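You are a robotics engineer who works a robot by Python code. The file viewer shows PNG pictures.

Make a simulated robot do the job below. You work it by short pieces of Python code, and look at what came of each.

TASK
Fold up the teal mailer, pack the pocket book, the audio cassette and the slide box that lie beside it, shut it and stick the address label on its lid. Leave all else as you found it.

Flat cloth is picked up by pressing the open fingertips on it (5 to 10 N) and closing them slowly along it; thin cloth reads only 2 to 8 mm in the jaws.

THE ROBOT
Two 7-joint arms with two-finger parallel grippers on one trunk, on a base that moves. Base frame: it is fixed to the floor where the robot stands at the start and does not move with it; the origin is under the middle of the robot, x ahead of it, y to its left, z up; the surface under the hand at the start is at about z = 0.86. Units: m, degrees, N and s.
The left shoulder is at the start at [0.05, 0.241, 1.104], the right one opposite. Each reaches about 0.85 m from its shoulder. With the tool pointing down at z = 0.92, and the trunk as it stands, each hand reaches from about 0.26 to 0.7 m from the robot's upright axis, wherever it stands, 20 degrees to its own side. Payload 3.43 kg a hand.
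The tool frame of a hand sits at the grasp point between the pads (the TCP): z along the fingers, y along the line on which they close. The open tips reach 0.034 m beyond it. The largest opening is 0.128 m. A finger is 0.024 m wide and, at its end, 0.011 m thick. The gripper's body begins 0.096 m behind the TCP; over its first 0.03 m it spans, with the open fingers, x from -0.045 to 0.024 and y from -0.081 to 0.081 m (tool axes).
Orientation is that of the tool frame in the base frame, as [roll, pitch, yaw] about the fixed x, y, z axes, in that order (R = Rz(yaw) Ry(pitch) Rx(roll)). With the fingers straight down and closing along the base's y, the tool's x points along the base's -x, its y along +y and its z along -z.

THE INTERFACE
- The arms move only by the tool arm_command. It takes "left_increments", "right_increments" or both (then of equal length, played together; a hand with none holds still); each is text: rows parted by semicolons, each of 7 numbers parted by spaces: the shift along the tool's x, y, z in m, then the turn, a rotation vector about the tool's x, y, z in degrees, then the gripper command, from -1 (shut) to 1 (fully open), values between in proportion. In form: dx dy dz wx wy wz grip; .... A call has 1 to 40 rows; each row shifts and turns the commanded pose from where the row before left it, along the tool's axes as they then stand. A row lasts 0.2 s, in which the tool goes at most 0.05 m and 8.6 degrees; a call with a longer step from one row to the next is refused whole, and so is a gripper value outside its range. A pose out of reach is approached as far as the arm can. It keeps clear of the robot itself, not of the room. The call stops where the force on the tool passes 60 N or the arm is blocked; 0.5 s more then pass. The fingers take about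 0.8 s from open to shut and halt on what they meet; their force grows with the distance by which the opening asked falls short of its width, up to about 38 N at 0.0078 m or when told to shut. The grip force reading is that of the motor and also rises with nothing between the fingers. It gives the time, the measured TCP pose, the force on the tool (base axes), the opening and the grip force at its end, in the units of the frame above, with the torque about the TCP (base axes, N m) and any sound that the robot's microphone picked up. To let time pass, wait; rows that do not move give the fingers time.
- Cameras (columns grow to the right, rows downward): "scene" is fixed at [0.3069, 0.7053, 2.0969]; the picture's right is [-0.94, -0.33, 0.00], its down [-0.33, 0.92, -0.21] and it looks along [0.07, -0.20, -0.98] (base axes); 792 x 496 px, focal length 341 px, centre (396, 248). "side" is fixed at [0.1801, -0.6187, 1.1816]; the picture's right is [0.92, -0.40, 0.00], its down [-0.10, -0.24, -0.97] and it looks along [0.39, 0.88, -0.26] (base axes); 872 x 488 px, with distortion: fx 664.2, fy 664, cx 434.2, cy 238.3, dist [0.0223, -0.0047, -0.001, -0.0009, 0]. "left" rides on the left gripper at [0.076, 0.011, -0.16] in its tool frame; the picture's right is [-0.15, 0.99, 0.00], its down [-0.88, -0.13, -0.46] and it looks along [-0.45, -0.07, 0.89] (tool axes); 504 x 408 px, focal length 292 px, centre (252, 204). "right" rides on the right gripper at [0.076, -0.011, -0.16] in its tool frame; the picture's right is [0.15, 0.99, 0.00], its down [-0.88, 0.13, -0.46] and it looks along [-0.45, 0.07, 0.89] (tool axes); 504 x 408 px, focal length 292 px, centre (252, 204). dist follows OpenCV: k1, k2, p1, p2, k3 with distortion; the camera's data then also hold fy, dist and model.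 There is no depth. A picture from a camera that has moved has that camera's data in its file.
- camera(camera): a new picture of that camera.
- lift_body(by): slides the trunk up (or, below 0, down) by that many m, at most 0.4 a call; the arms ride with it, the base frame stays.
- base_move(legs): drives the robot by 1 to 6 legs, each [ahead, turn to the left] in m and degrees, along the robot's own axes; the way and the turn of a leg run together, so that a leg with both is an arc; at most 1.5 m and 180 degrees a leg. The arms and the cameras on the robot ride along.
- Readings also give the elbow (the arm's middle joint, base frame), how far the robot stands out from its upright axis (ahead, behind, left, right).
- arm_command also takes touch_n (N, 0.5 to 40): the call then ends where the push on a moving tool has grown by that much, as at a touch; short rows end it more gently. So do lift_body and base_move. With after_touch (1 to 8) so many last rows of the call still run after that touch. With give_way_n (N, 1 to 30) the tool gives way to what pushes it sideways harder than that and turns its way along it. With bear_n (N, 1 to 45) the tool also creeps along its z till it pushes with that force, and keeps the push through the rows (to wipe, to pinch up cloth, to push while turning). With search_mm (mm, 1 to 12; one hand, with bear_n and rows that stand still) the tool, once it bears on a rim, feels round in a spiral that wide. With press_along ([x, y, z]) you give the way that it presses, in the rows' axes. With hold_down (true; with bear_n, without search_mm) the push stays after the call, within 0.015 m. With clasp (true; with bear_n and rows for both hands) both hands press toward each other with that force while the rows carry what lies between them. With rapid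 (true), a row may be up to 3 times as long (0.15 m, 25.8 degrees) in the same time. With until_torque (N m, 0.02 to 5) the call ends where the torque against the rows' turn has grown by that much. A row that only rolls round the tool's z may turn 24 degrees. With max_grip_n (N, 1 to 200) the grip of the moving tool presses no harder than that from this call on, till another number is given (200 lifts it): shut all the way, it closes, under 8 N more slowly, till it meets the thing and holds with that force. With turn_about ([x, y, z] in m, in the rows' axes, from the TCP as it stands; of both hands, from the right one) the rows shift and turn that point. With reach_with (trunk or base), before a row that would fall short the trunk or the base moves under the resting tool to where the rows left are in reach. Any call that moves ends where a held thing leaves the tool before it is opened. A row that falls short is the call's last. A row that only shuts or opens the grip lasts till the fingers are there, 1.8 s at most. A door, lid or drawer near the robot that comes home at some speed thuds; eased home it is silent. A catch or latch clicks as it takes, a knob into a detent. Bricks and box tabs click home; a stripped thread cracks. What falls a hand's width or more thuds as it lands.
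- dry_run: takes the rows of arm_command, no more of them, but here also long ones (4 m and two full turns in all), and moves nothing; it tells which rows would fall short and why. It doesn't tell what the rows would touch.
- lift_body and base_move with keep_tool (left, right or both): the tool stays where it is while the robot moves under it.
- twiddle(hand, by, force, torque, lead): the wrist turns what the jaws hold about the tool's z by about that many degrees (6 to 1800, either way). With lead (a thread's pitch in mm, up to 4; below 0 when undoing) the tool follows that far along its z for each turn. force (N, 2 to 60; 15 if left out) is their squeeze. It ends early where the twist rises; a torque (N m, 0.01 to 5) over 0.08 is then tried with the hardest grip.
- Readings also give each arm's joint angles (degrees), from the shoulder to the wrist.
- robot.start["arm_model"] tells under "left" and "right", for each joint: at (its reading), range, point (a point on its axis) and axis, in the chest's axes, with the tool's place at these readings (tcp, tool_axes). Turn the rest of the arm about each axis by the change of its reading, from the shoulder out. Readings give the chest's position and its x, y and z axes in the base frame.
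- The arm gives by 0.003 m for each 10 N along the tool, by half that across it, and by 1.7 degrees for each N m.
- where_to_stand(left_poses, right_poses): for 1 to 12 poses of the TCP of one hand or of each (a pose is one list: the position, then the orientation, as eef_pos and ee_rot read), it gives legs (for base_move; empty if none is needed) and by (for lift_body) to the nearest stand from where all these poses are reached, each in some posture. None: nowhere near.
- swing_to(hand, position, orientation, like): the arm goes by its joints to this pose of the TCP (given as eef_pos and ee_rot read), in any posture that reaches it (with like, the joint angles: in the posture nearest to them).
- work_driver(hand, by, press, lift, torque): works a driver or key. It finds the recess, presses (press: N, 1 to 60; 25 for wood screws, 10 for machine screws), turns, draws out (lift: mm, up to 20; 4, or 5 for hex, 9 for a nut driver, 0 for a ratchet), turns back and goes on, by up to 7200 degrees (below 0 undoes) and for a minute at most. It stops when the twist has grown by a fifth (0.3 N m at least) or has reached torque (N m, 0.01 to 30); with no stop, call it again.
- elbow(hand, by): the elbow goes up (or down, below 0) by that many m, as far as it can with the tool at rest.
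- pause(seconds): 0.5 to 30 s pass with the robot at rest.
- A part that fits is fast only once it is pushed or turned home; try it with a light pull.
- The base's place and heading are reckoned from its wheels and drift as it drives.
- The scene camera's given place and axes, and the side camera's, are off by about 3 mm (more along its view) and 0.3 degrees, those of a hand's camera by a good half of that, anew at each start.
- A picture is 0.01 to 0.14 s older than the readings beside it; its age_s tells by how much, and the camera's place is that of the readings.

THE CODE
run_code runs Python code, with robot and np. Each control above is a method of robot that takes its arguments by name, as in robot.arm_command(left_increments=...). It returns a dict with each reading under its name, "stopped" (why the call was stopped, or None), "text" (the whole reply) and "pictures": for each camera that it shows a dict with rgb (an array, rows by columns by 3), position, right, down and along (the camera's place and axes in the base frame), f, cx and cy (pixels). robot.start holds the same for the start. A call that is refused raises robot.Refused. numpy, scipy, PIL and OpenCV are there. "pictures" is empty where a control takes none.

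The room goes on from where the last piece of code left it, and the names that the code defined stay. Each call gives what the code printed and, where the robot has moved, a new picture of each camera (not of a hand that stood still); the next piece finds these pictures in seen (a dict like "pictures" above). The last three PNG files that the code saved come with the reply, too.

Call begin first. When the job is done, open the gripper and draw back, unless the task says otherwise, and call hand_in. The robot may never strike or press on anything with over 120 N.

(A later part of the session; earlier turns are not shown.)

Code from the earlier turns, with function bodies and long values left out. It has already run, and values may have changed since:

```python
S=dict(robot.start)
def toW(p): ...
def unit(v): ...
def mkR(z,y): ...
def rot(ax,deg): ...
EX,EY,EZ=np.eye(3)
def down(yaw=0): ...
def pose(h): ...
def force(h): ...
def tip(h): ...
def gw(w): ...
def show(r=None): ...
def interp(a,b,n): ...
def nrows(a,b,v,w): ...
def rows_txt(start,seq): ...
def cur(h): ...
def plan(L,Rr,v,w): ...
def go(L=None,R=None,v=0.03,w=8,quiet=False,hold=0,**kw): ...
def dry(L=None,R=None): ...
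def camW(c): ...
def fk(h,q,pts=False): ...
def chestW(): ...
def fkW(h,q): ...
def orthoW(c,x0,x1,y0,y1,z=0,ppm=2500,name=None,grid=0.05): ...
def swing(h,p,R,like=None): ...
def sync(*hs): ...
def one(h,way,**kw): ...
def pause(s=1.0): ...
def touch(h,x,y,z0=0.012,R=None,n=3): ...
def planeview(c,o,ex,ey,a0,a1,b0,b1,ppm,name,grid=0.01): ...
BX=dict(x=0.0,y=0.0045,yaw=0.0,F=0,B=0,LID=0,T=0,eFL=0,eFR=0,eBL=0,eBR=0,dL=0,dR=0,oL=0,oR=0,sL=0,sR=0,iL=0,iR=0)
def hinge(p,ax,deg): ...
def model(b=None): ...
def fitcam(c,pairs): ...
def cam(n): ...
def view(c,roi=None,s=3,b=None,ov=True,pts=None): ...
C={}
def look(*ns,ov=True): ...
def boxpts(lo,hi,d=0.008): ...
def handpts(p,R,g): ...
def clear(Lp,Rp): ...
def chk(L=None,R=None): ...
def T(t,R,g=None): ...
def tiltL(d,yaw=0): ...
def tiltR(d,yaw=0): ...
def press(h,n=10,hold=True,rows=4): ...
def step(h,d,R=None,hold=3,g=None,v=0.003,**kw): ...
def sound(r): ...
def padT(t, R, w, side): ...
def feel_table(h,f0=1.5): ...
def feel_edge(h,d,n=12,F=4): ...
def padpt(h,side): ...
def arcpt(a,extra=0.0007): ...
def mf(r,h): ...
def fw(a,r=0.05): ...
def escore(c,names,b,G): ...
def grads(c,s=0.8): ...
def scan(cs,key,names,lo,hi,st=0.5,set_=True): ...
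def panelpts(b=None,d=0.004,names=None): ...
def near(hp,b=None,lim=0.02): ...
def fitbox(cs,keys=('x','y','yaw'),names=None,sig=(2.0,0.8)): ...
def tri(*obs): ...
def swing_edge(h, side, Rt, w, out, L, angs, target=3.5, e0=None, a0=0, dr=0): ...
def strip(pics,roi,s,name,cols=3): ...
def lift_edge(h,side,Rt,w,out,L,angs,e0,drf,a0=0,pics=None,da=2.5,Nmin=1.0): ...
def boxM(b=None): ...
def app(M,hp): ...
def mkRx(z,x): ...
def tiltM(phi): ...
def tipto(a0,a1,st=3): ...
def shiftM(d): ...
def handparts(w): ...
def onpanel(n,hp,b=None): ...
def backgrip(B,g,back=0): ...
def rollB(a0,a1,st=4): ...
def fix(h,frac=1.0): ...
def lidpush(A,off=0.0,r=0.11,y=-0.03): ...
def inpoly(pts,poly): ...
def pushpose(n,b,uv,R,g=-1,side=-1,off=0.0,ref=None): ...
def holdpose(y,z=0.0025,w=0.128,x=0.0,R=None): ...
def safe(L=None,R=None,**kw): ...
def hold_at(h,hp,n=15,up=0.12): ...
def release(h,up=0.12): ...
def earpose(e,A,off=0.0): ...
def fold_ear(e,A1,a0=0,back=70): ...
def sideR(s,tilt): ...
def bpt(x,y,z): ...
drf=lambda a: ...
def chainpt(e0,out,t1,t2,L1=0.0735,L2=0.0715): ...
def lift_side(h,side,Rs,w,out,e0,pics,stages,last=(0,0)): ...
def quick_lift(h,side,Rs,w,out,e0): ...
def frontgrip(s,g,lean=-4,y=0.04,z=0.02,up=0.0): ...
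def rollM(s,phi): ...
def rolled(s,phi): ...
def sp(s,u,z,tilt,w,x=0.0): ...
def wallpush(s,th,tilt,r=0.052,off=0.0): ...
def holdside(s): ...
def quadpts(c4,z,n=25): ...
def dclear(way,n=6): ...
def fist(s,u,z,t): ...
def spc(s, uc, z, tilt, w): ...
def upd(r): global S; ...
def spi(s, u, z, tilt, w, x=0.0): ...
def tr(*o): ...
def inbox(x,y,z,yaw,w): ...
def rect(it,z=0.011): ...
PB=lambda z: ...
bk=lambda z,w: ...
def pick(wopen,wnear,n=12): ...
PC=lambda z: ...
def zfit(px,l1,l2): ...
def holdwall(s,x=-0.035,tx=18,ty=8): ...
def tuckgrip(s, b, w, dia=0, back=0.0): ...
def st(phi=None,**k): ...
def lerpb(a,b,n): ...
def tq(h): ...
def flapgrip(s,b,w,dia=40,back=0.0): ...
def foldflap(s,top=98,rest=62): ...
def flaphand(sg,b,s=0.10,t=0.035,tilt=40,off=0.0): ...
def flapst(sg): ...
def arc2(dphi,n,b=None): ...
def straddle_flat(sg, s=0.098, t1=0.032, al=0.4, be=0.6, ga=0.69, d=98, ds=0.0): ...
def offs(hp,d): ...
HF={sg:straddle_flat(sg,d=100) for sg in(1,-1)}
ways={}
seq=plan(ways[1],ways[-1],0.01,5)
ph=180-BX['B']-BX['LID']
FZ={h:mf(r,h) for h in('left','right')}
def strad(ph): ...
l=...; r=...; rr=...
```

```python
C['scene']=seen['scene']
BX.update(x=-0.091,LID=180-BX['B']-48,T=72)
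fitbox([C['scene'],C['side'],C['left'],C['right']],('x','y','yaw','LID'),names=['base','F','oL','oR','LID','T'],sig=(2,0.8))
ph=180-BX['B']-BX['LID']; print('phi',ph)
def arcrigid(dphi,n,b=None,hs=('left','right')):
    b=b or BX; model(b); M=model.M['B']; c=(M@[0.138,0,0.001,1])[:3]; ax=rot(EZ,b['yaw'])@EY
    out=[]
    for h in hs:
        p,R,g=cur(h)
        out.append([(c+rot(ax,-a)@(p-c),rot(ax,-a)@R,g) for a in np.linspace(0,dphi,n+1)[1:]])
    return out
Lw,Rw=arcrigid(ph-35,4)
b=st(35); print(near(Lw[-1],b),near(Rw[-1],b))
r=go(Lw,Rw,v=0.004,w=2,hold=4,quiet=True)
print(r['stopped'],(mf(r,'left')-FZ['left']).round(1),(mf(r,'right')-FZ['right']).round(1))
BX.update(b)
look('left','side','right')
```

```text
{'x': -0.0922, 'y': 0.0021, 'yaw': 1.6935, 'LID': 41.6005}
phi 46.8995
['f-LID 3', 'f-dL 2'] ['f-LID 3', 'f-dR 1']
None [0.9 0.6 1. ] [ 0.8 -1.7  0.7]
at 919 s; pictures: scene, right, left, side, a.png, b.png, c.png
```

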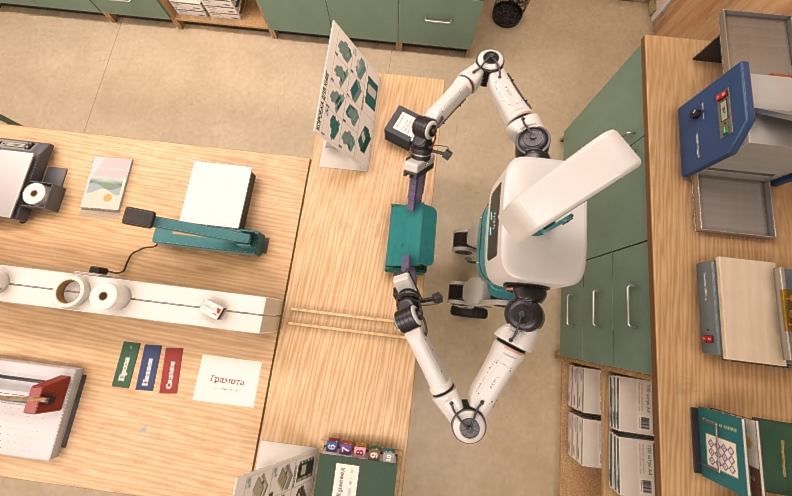

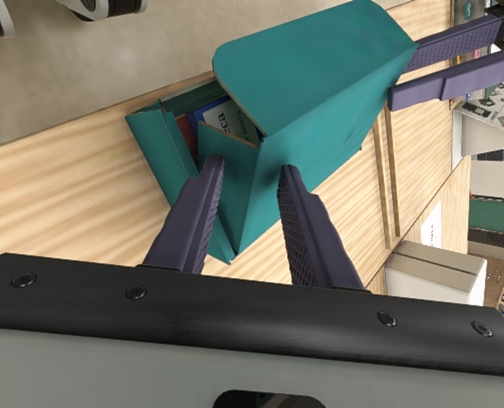

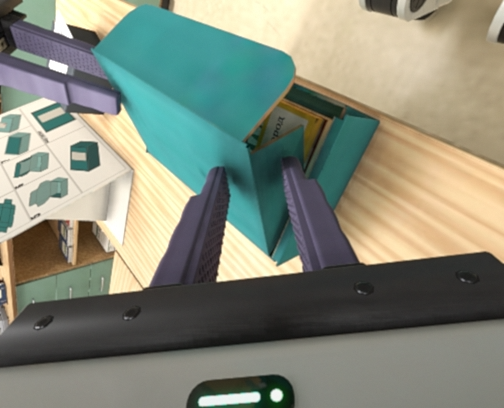

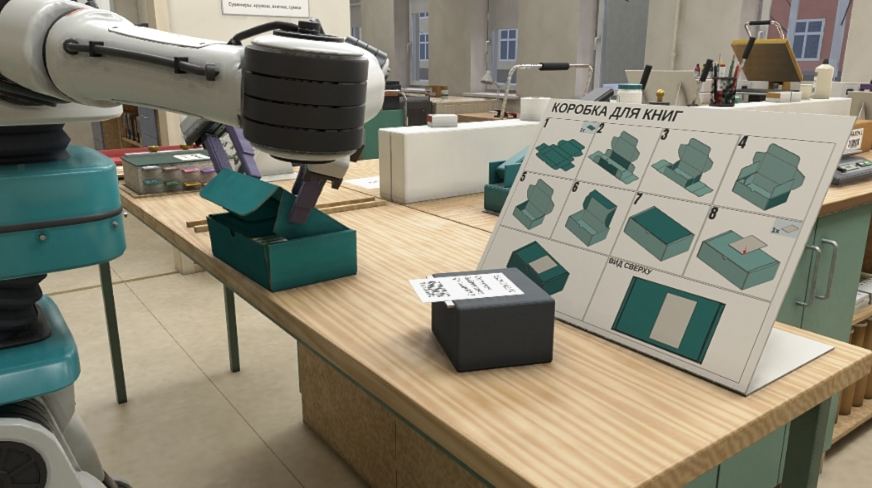

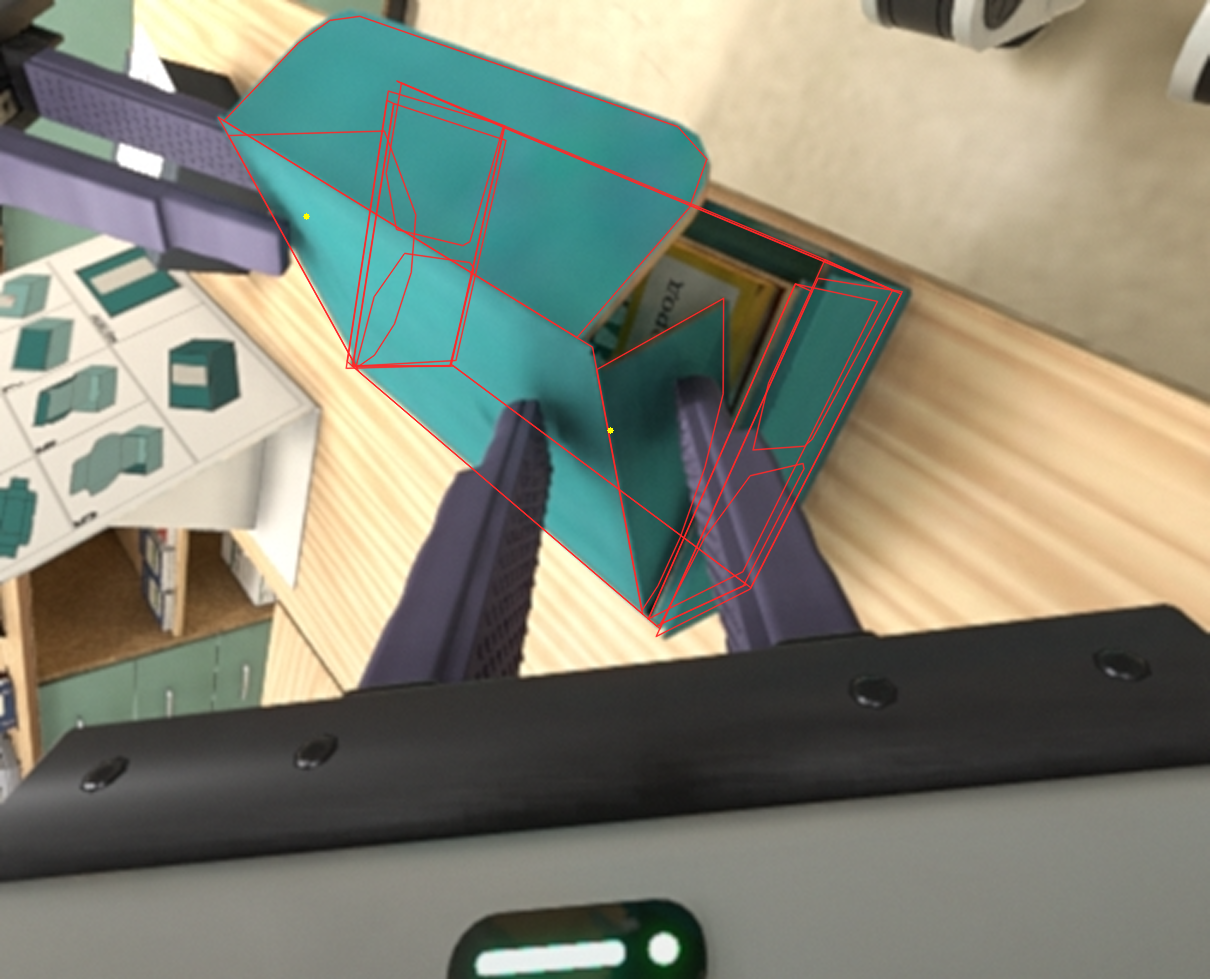

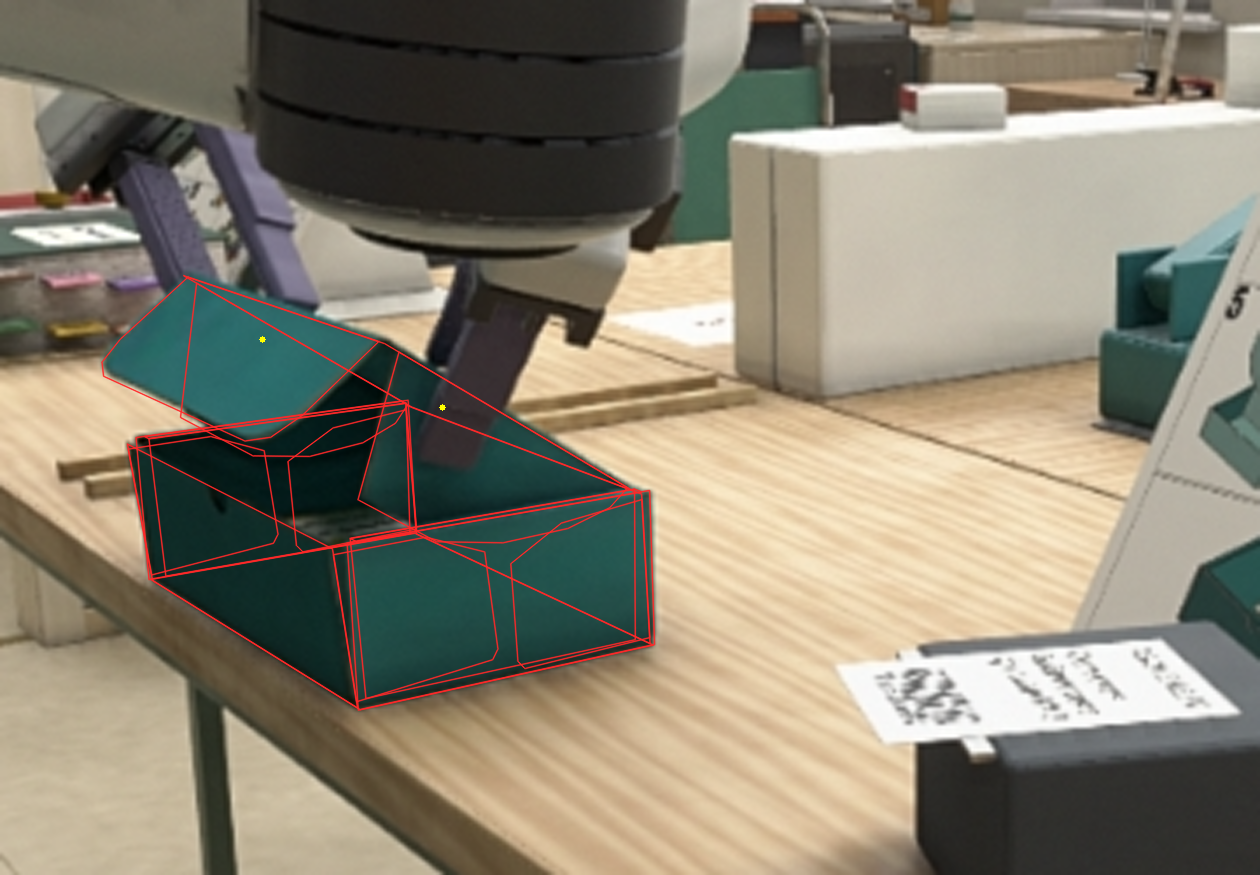

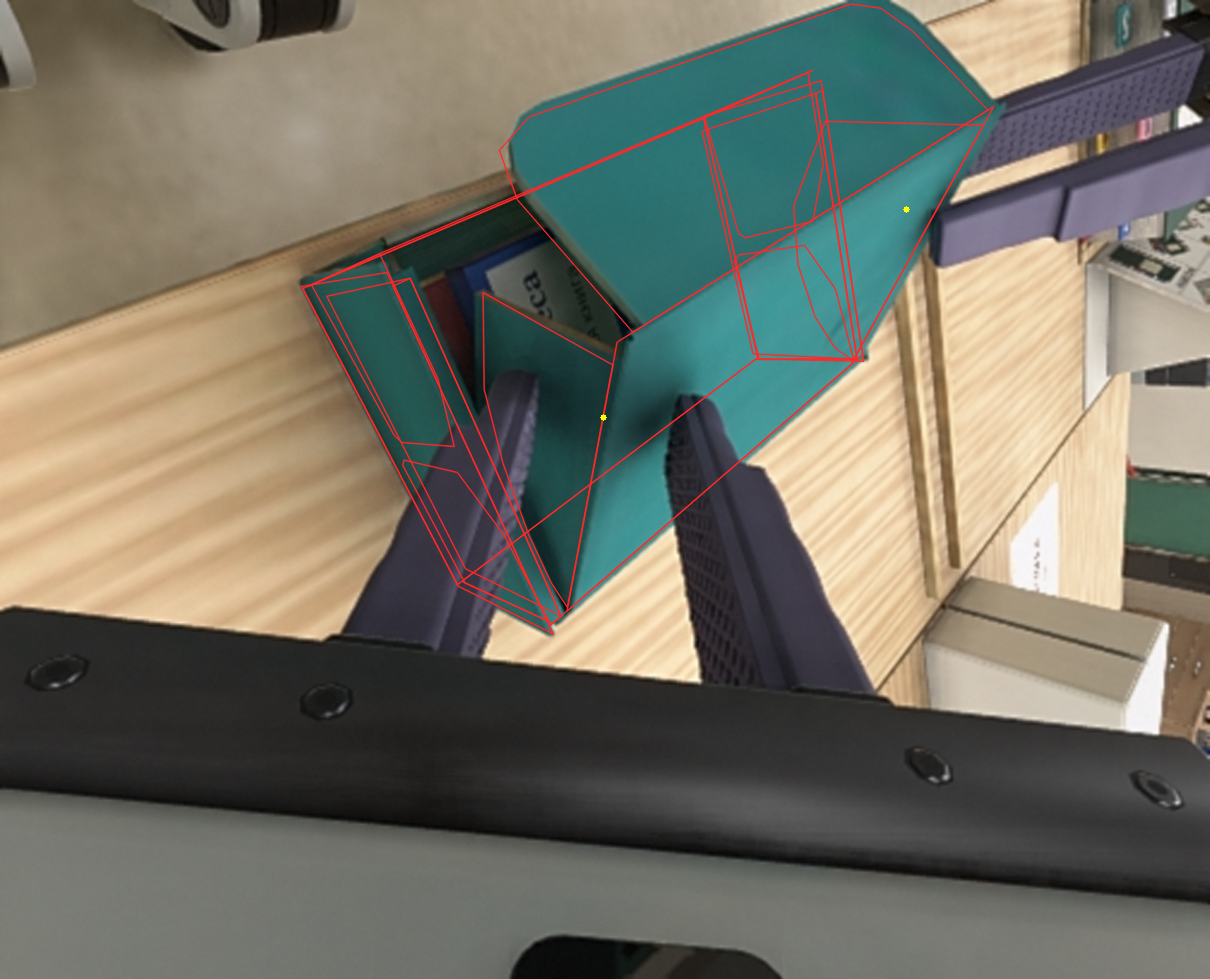

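```python
def widen(h,dw):
    p,R,g=cur(h); low=1 if R[2,1]<0 else -1
    return (p+low*dw/2*R[:,1],R,gw((g+1)*0.064+dw))
def upper_pt(hp):
    p,R,g=hp; up=-1 if R[2,1]<0 else 1
    f,_=handpts(*hp); f=f[((f-p)@R[:,1])*up>0]
    model(); M=model.M['LID']; d=-((f-M[:3,3])@M[:3,2]); return f[np.argmin(d)]
model(); c=(model.M['B']@[0.138,0,0.001,1])[:3]; ax=rot(EZ,BX['yaw'])@EY
W2={}
for h in('left','right'):
    hp=widen(h,0.034); e=upper_pt(hp)
    W2[h]=[hp]+[(hp[0]+c+rot(ax,-a)@(e-c)-e,hp[1],hp[2]) for a in np.linspace(0,17,6)[1:]]
    print(h,e.round(3),[near(W2[h][i],st(35-17*i/5,dL=91,dR=91),lim=0.012) for i in(0,3,5)])
dry(W2['left'],W2['right'])
```

```text
left [-0.109  0.082  0.13 ] [['f-LID 3'], ['f-LID 3', 'f-eFL 12', 'f-oL 9', 'f-sL 9'], ['f-LID 3', 'f-eFL 11', 'f-oL 9']]
right [-0.105 -0.078  0.13 ] [['f-LID 3'], ['f-LID 3', 'f-eFR 10', 'f-oR 8', 'f-sR 8'], ['f-LID 2', 'f-eFR 10', 'f-oR 8']]
every row is in reach
at 919 s; pictures: scene, side
```

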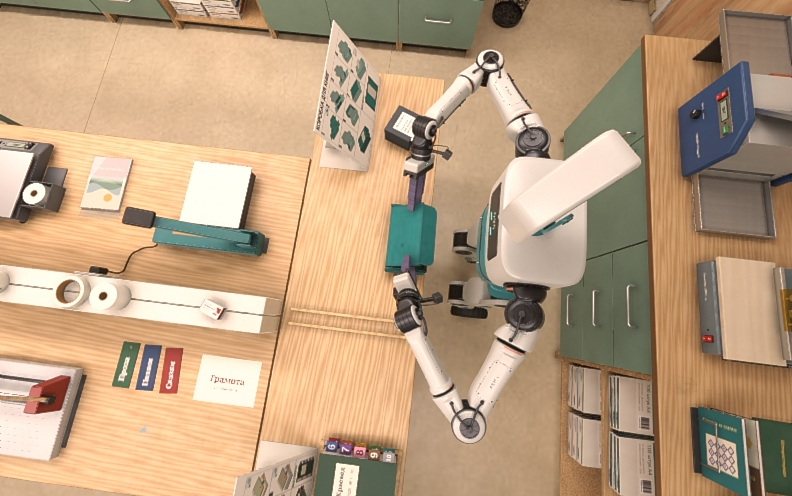

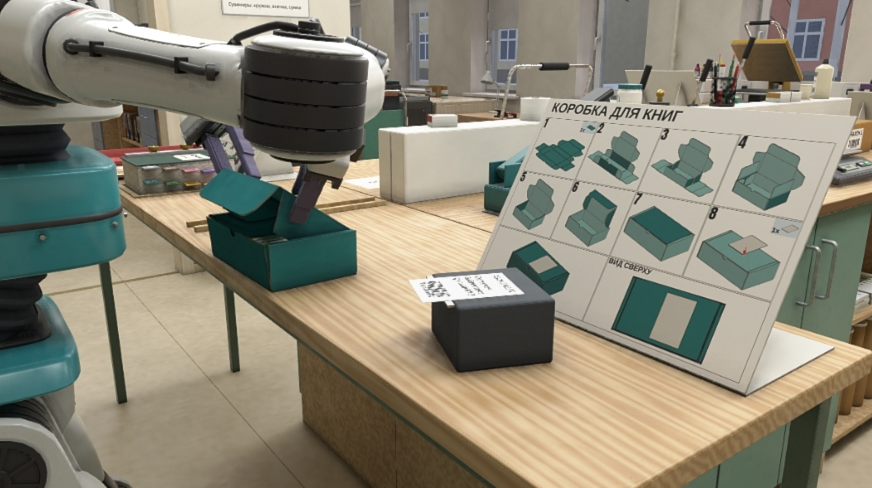

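```python
r=go(W2['left'][:1],W2['right'][:1],v=0.002,hold=4,quiet=True)
print(r['stopped'],(mf(r,'left')-FZ['left']).round(1),(mf(r,'right')-FZ['right']).round(1),S['left_opening'] if 'left_opening' in S else '')
r=go(W2['left'][1:],W2['right'][1:],v=0.004,hold=4)
print(r['stopped'],(mf(r,'left')-FZ['left']).round(1),(mf(r,'right')-FZ['right']).round(1))
BX.update(st(18,dL=90,dR=90))
look('left','side','right')
```

```text
None [-0.4 -0.4 -0.3] [1.2 1.1 2.2] 
t 924.6 stopped None []
  l tcp [-0.132   0.1316  0.101 ] tip [-0.1308  0.1083  0.0763] z [ 0.04 -0.69 -0.73] y [-0.46  0.63 -0.62] F [0.3 0.1 0.7] w 0.0724 J [  57   73  -67  131  -76   53 -105]
  r tcp [-0.1247 -0.1289  0.0999] tip [-0.1244 -0.1053  0.0754] z [ 0.01  0.69 -0.72] y [0.42 0.65 0.63] F [ 0.3 -0.6  1.6] w 0.0725 J [  66   71  -77  128  -73   52 -109]
None [-0.2 -0.4  0.6] [0.5 0.3 2.6]
at 925 s; pictures: scene, right, left, side, a.png, b.png, c.png
```

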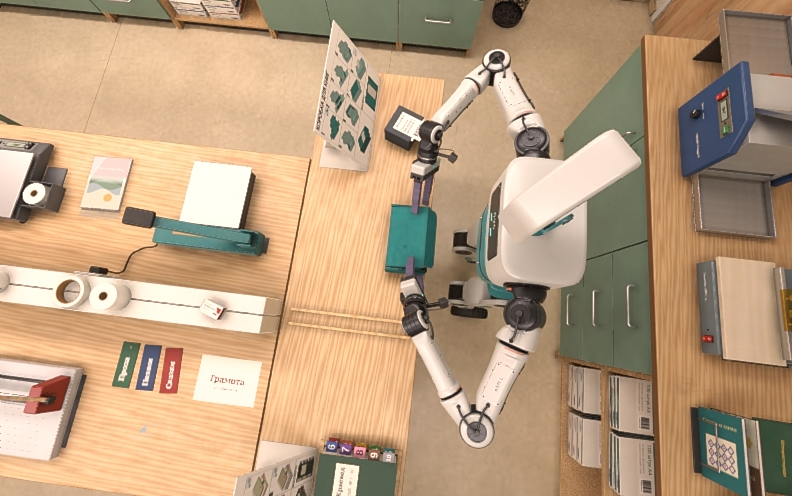

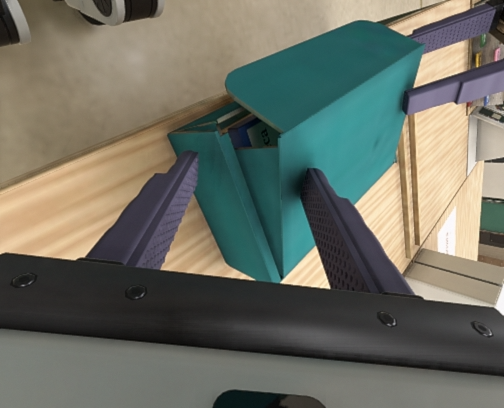

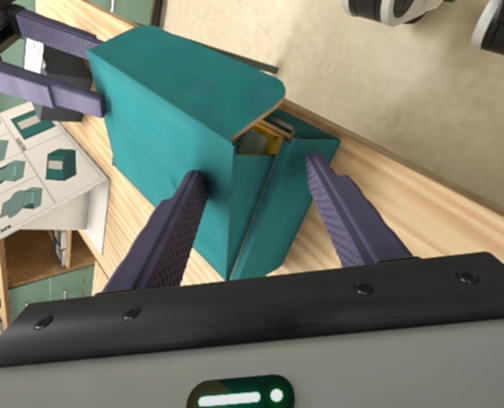

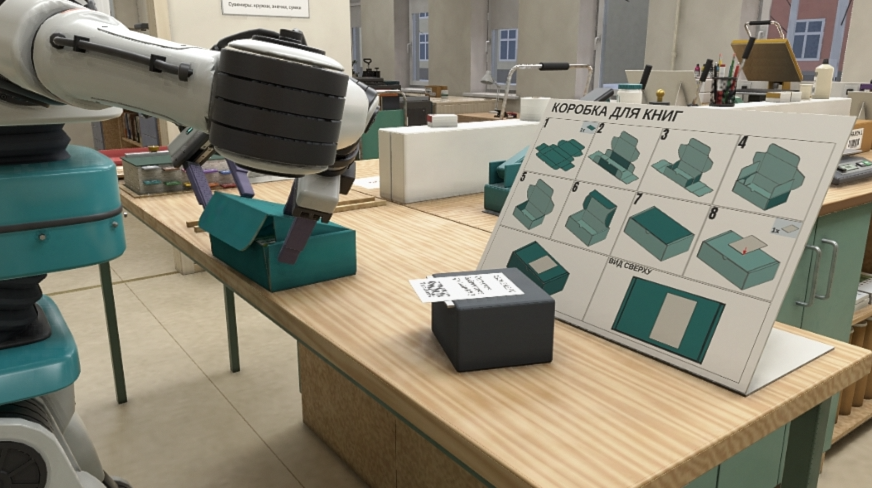

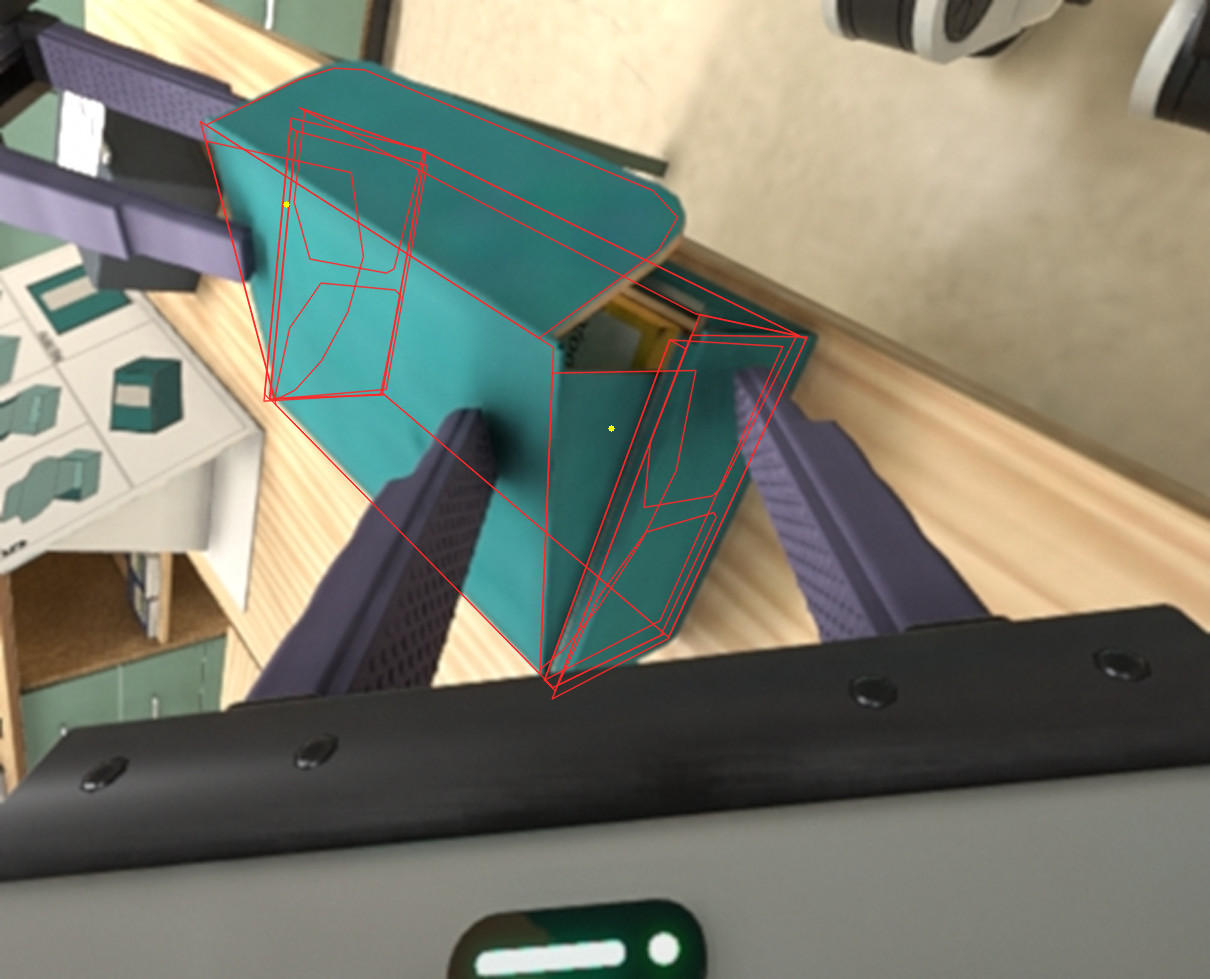

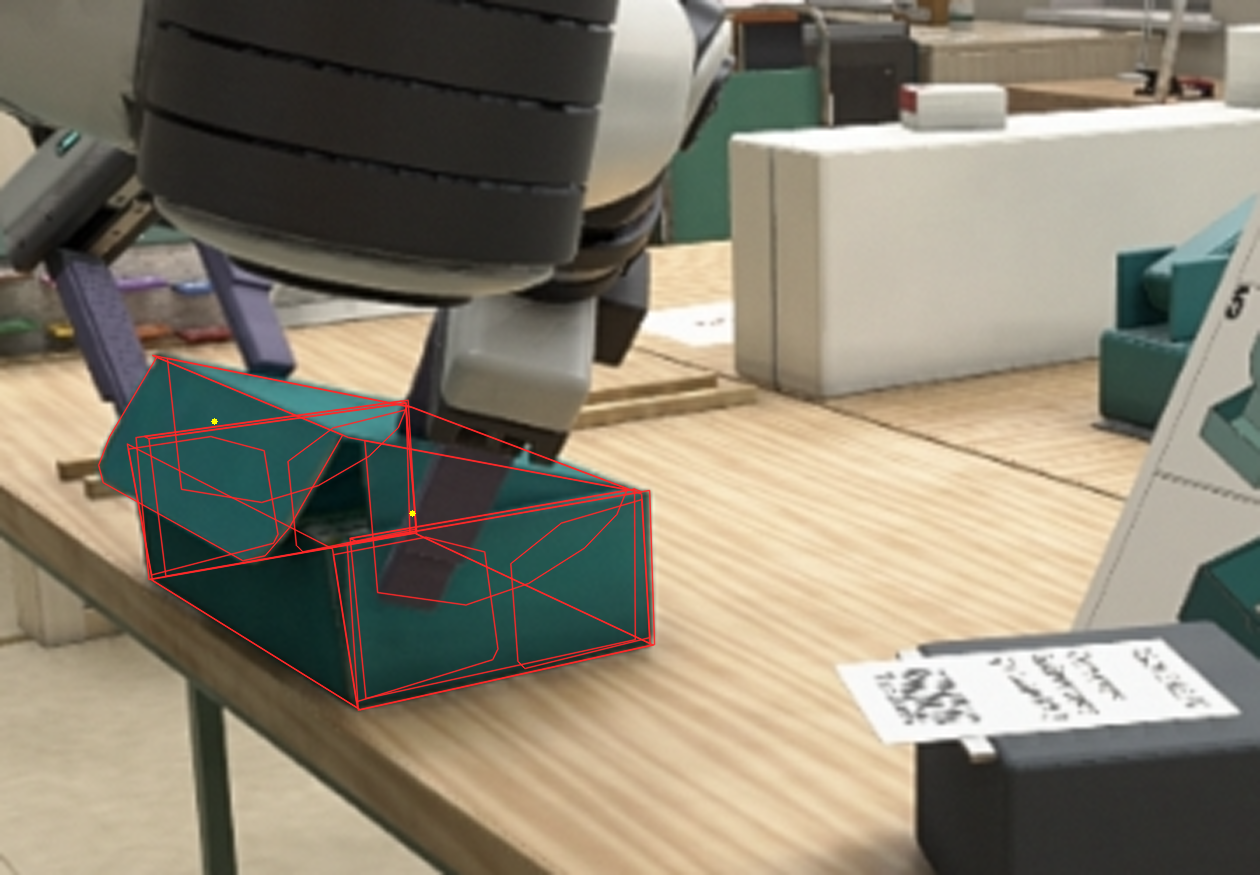

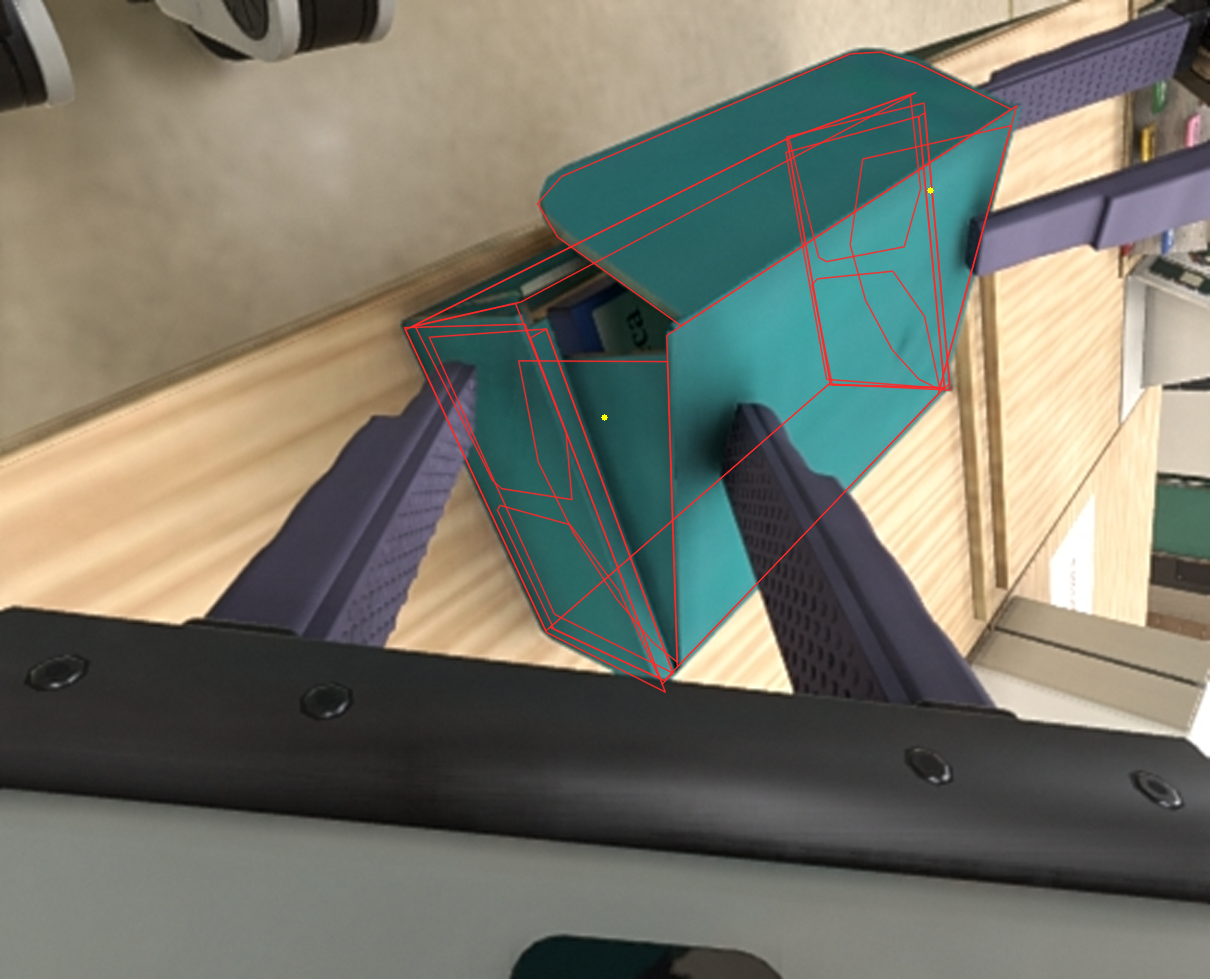

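```python
Yb=rot(EZ,BX['yaw'])@EY; Xb=rot(EZ,BX['yaw'])@EX
def sh(h,d): p,R,g=cur(h); return (p+np.asarray(d,float),R,g)
r=go([sh('left',-0.0065*Yb)],[sh('right',0.0055*Yb)],v=0.002,hold=3,quiet=True)
for i in range(6):
    fl,fr=(mf(r,'left')-FZ['left']).round(1),(mf(r,'right')-FZ['right']).round(1); print(i,fl,fr)
    if fl[1]>2.8 and fr[1]<-2.8: break
    r=go([sh('left',-0.0008*Yb)],[sh('right',0.0008*Yb)],v=0.002,hold=4,quiet=True)
if fl[1]>2.5 and fr[1]<-2.5:
    r=go([sh('left',[0.09,0,0])],[sh('right',[0.09,0,0])],v=0.006,hold=3)
    print((mf(r,'left')-FZ['left']).round(1),(mf(r,'right')-FZ['right']).round(1))
    BX['x']+=0.09
look('scene','side')
```

```text
0 [-0.9  2.3  0.1] [0.6 0.  2.8]
1 [-1.   1.9  0.3] [ 0.4 -1.3  2.5]
2 [-0.9  4.3  0.5] [ 0.6 -2.9  1.5]
t 932.0 stopped None []
  l tcp [-0.0417  0.1249  0.1029] tip [-0.0406  0.1016  0.0782] z [ 0.03 -0.69 -0.73] y [-0.46  0.64 -0.62] F [-1.   2.4 -0.1] w 0.0728 J [  61   60  -65  112  -74   61 -110]
  r tcp [-0.0351 -0.1213  0.0995] tip [-0.0349 -0.0978  0.0749] z [ 0.01  0.69 -0.72] y [0.42 0.65 0.63] F [ 0.4 -2.  -0.8] w 0.0725 J [  69   58  -76  108  -70   59 -115]
[-1.   2.6 -0.1] [ 0.3 -2.   0.1]
at 932 s; pictures: scene, right, left, side, a.png, b.png
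```

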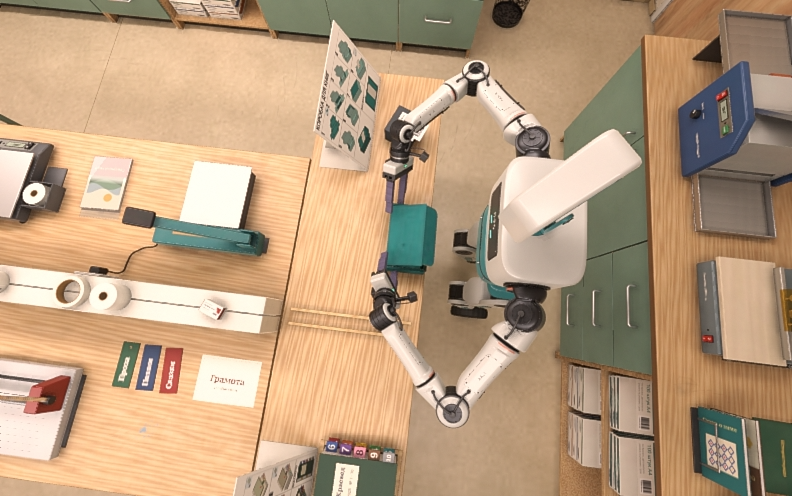

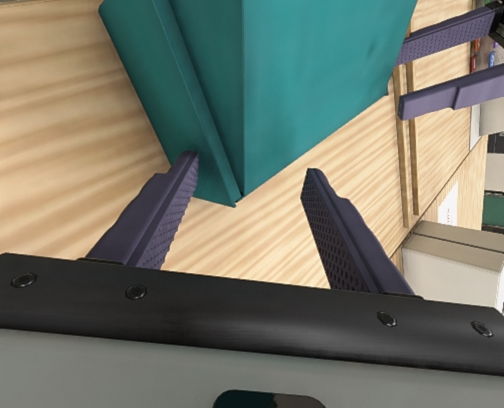

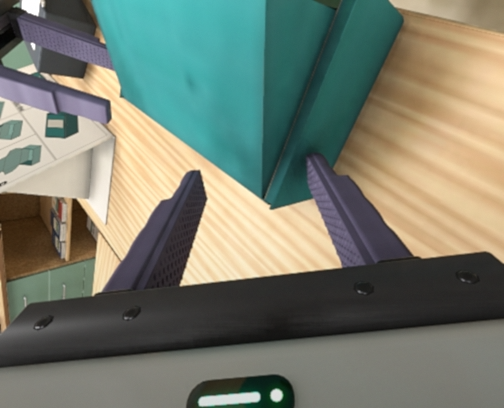

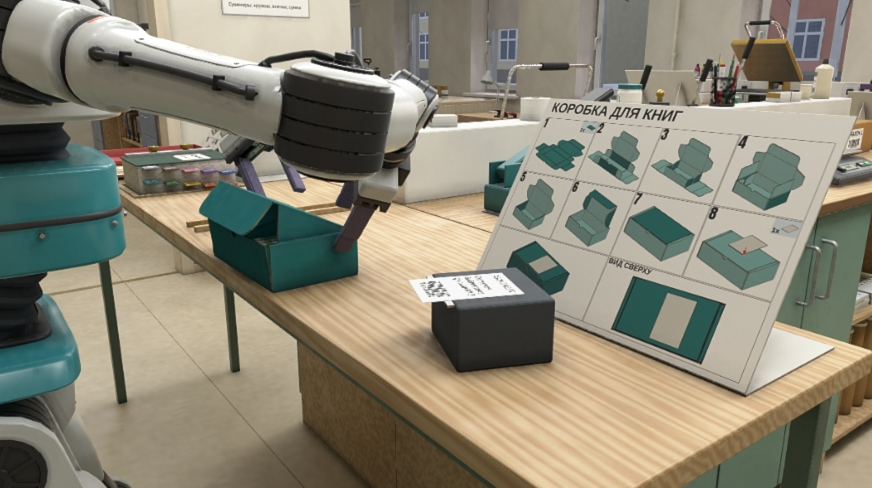

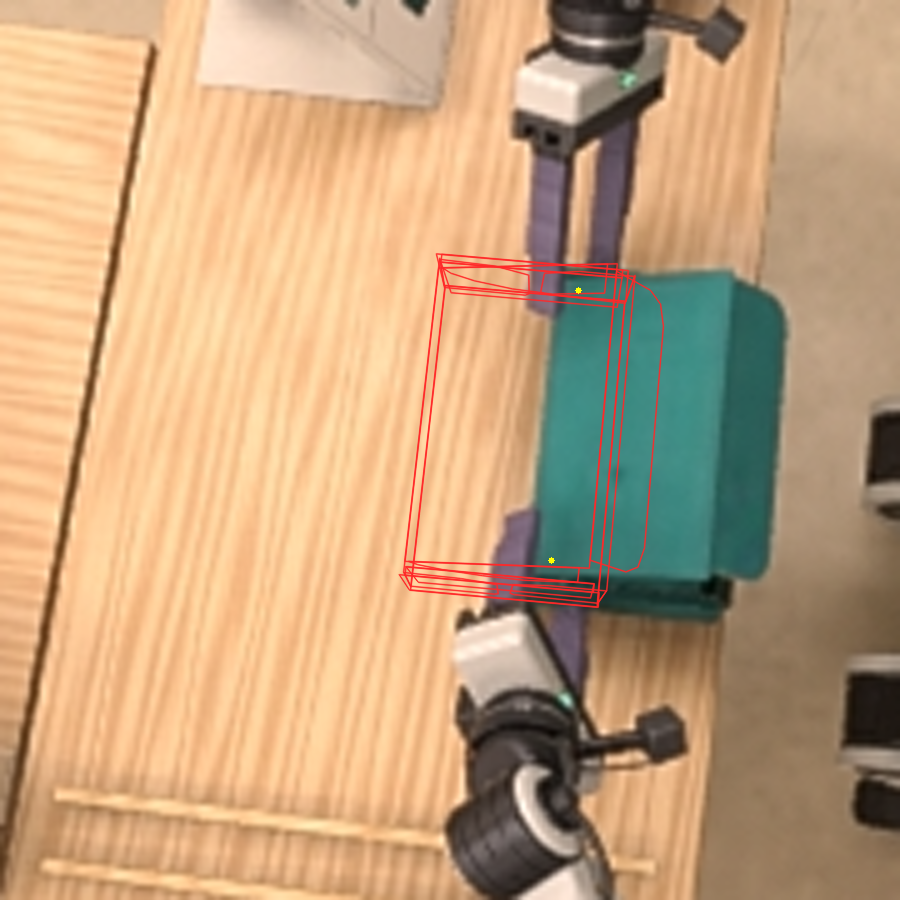

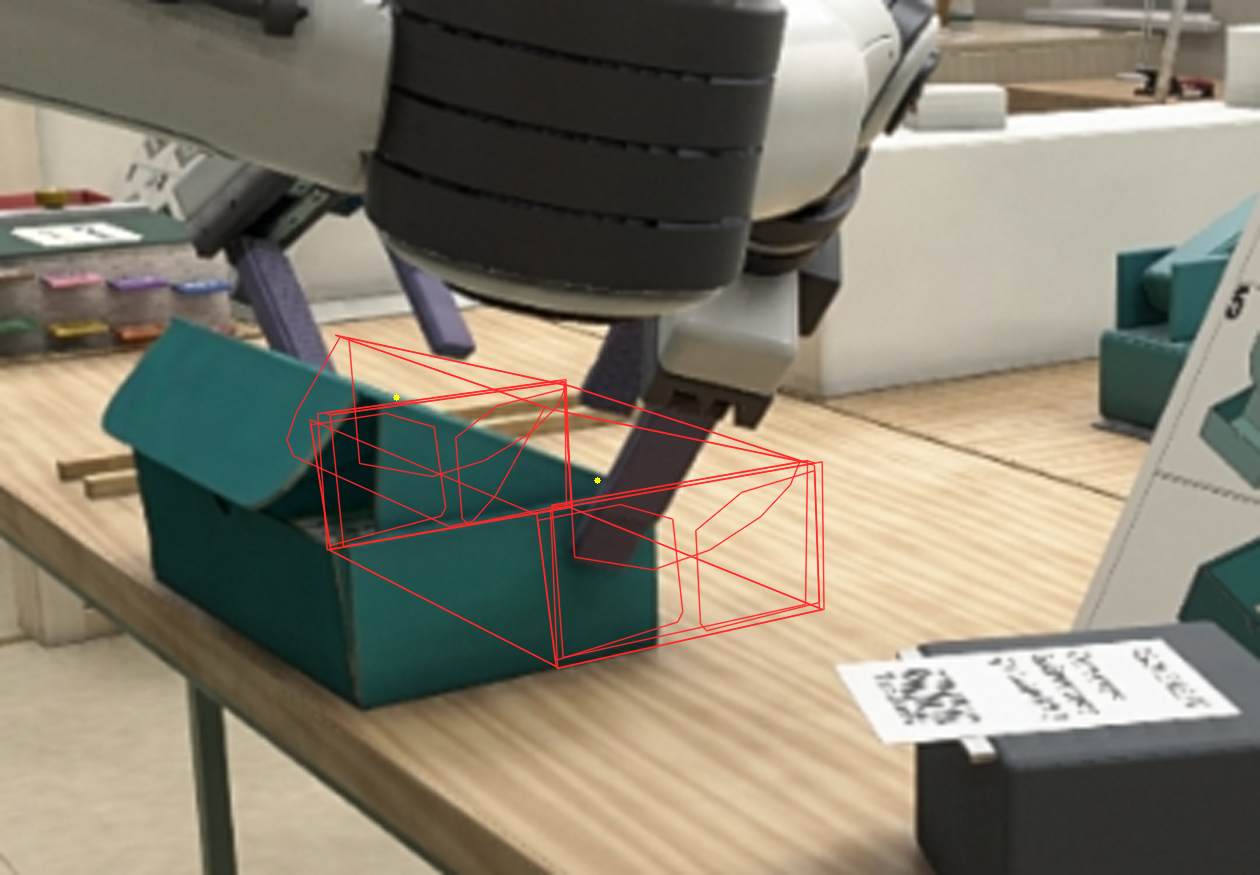

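```python
BX['x']-=0.09; BX.update(st(27))
go([sh('left',[0,0.015,0])],[sh('right',[0,-0.015,0])],v=0.004,hold=1,quiet=True)
go([sh('left',[0,0.06,0.04])],[sh('right',[0,-0.06,0.04])],v=0.015,hold=1,quiet=True)
r=safe([T([-0.10,0.20,0.12],tiltL(45),-1)],[T([-0.10,-0.20,0.12],tiltR(45),-1)],v=0.02,w=6,hold=4)
for n in('scene','side','left','right'): C[n]=cam(n)
fitbox([C['scene'],C['side'],C['left'],C['right']],('x','y','yaw','LID','T'),names=['base','F','oL','oR','LID','T'],sig=(3,1.5,0.8))
print('phi',180-BX['B']-BX['LID'])
look('left','side','right')
```

```text
t 936.7 stopped None []
  l tcp [-0.1027  0.2248  0.1471] tip [-0.1025  0.2008  0.123 ] z [ 0.01 -0.7  -0.71] y [-0.    0.71 -0.7 ] F [-0.4 -0.3 -0.7] w 0.0 J [  54   82  -55  118  -56   67 -152]
  r tcp [-0.1022 -0.2225  0.1438] tip [-0.102  -0.1985  0.1198] z [ 0.01  0.71 -0.71] y [-0.    0.71  0.71] F [-0.6  0.4 -0.4] w 0.0 J [  64   82  -66  118  -55   65 -154]
{'x': -0.0904, 'y': 0.0001, 'yaw': 1.5502, 'LID': 55.777, 'T': 70.7176}
phi 32.723
at 937 s; pictures: scene, right, left, side, a.png, b.png, c.png
```

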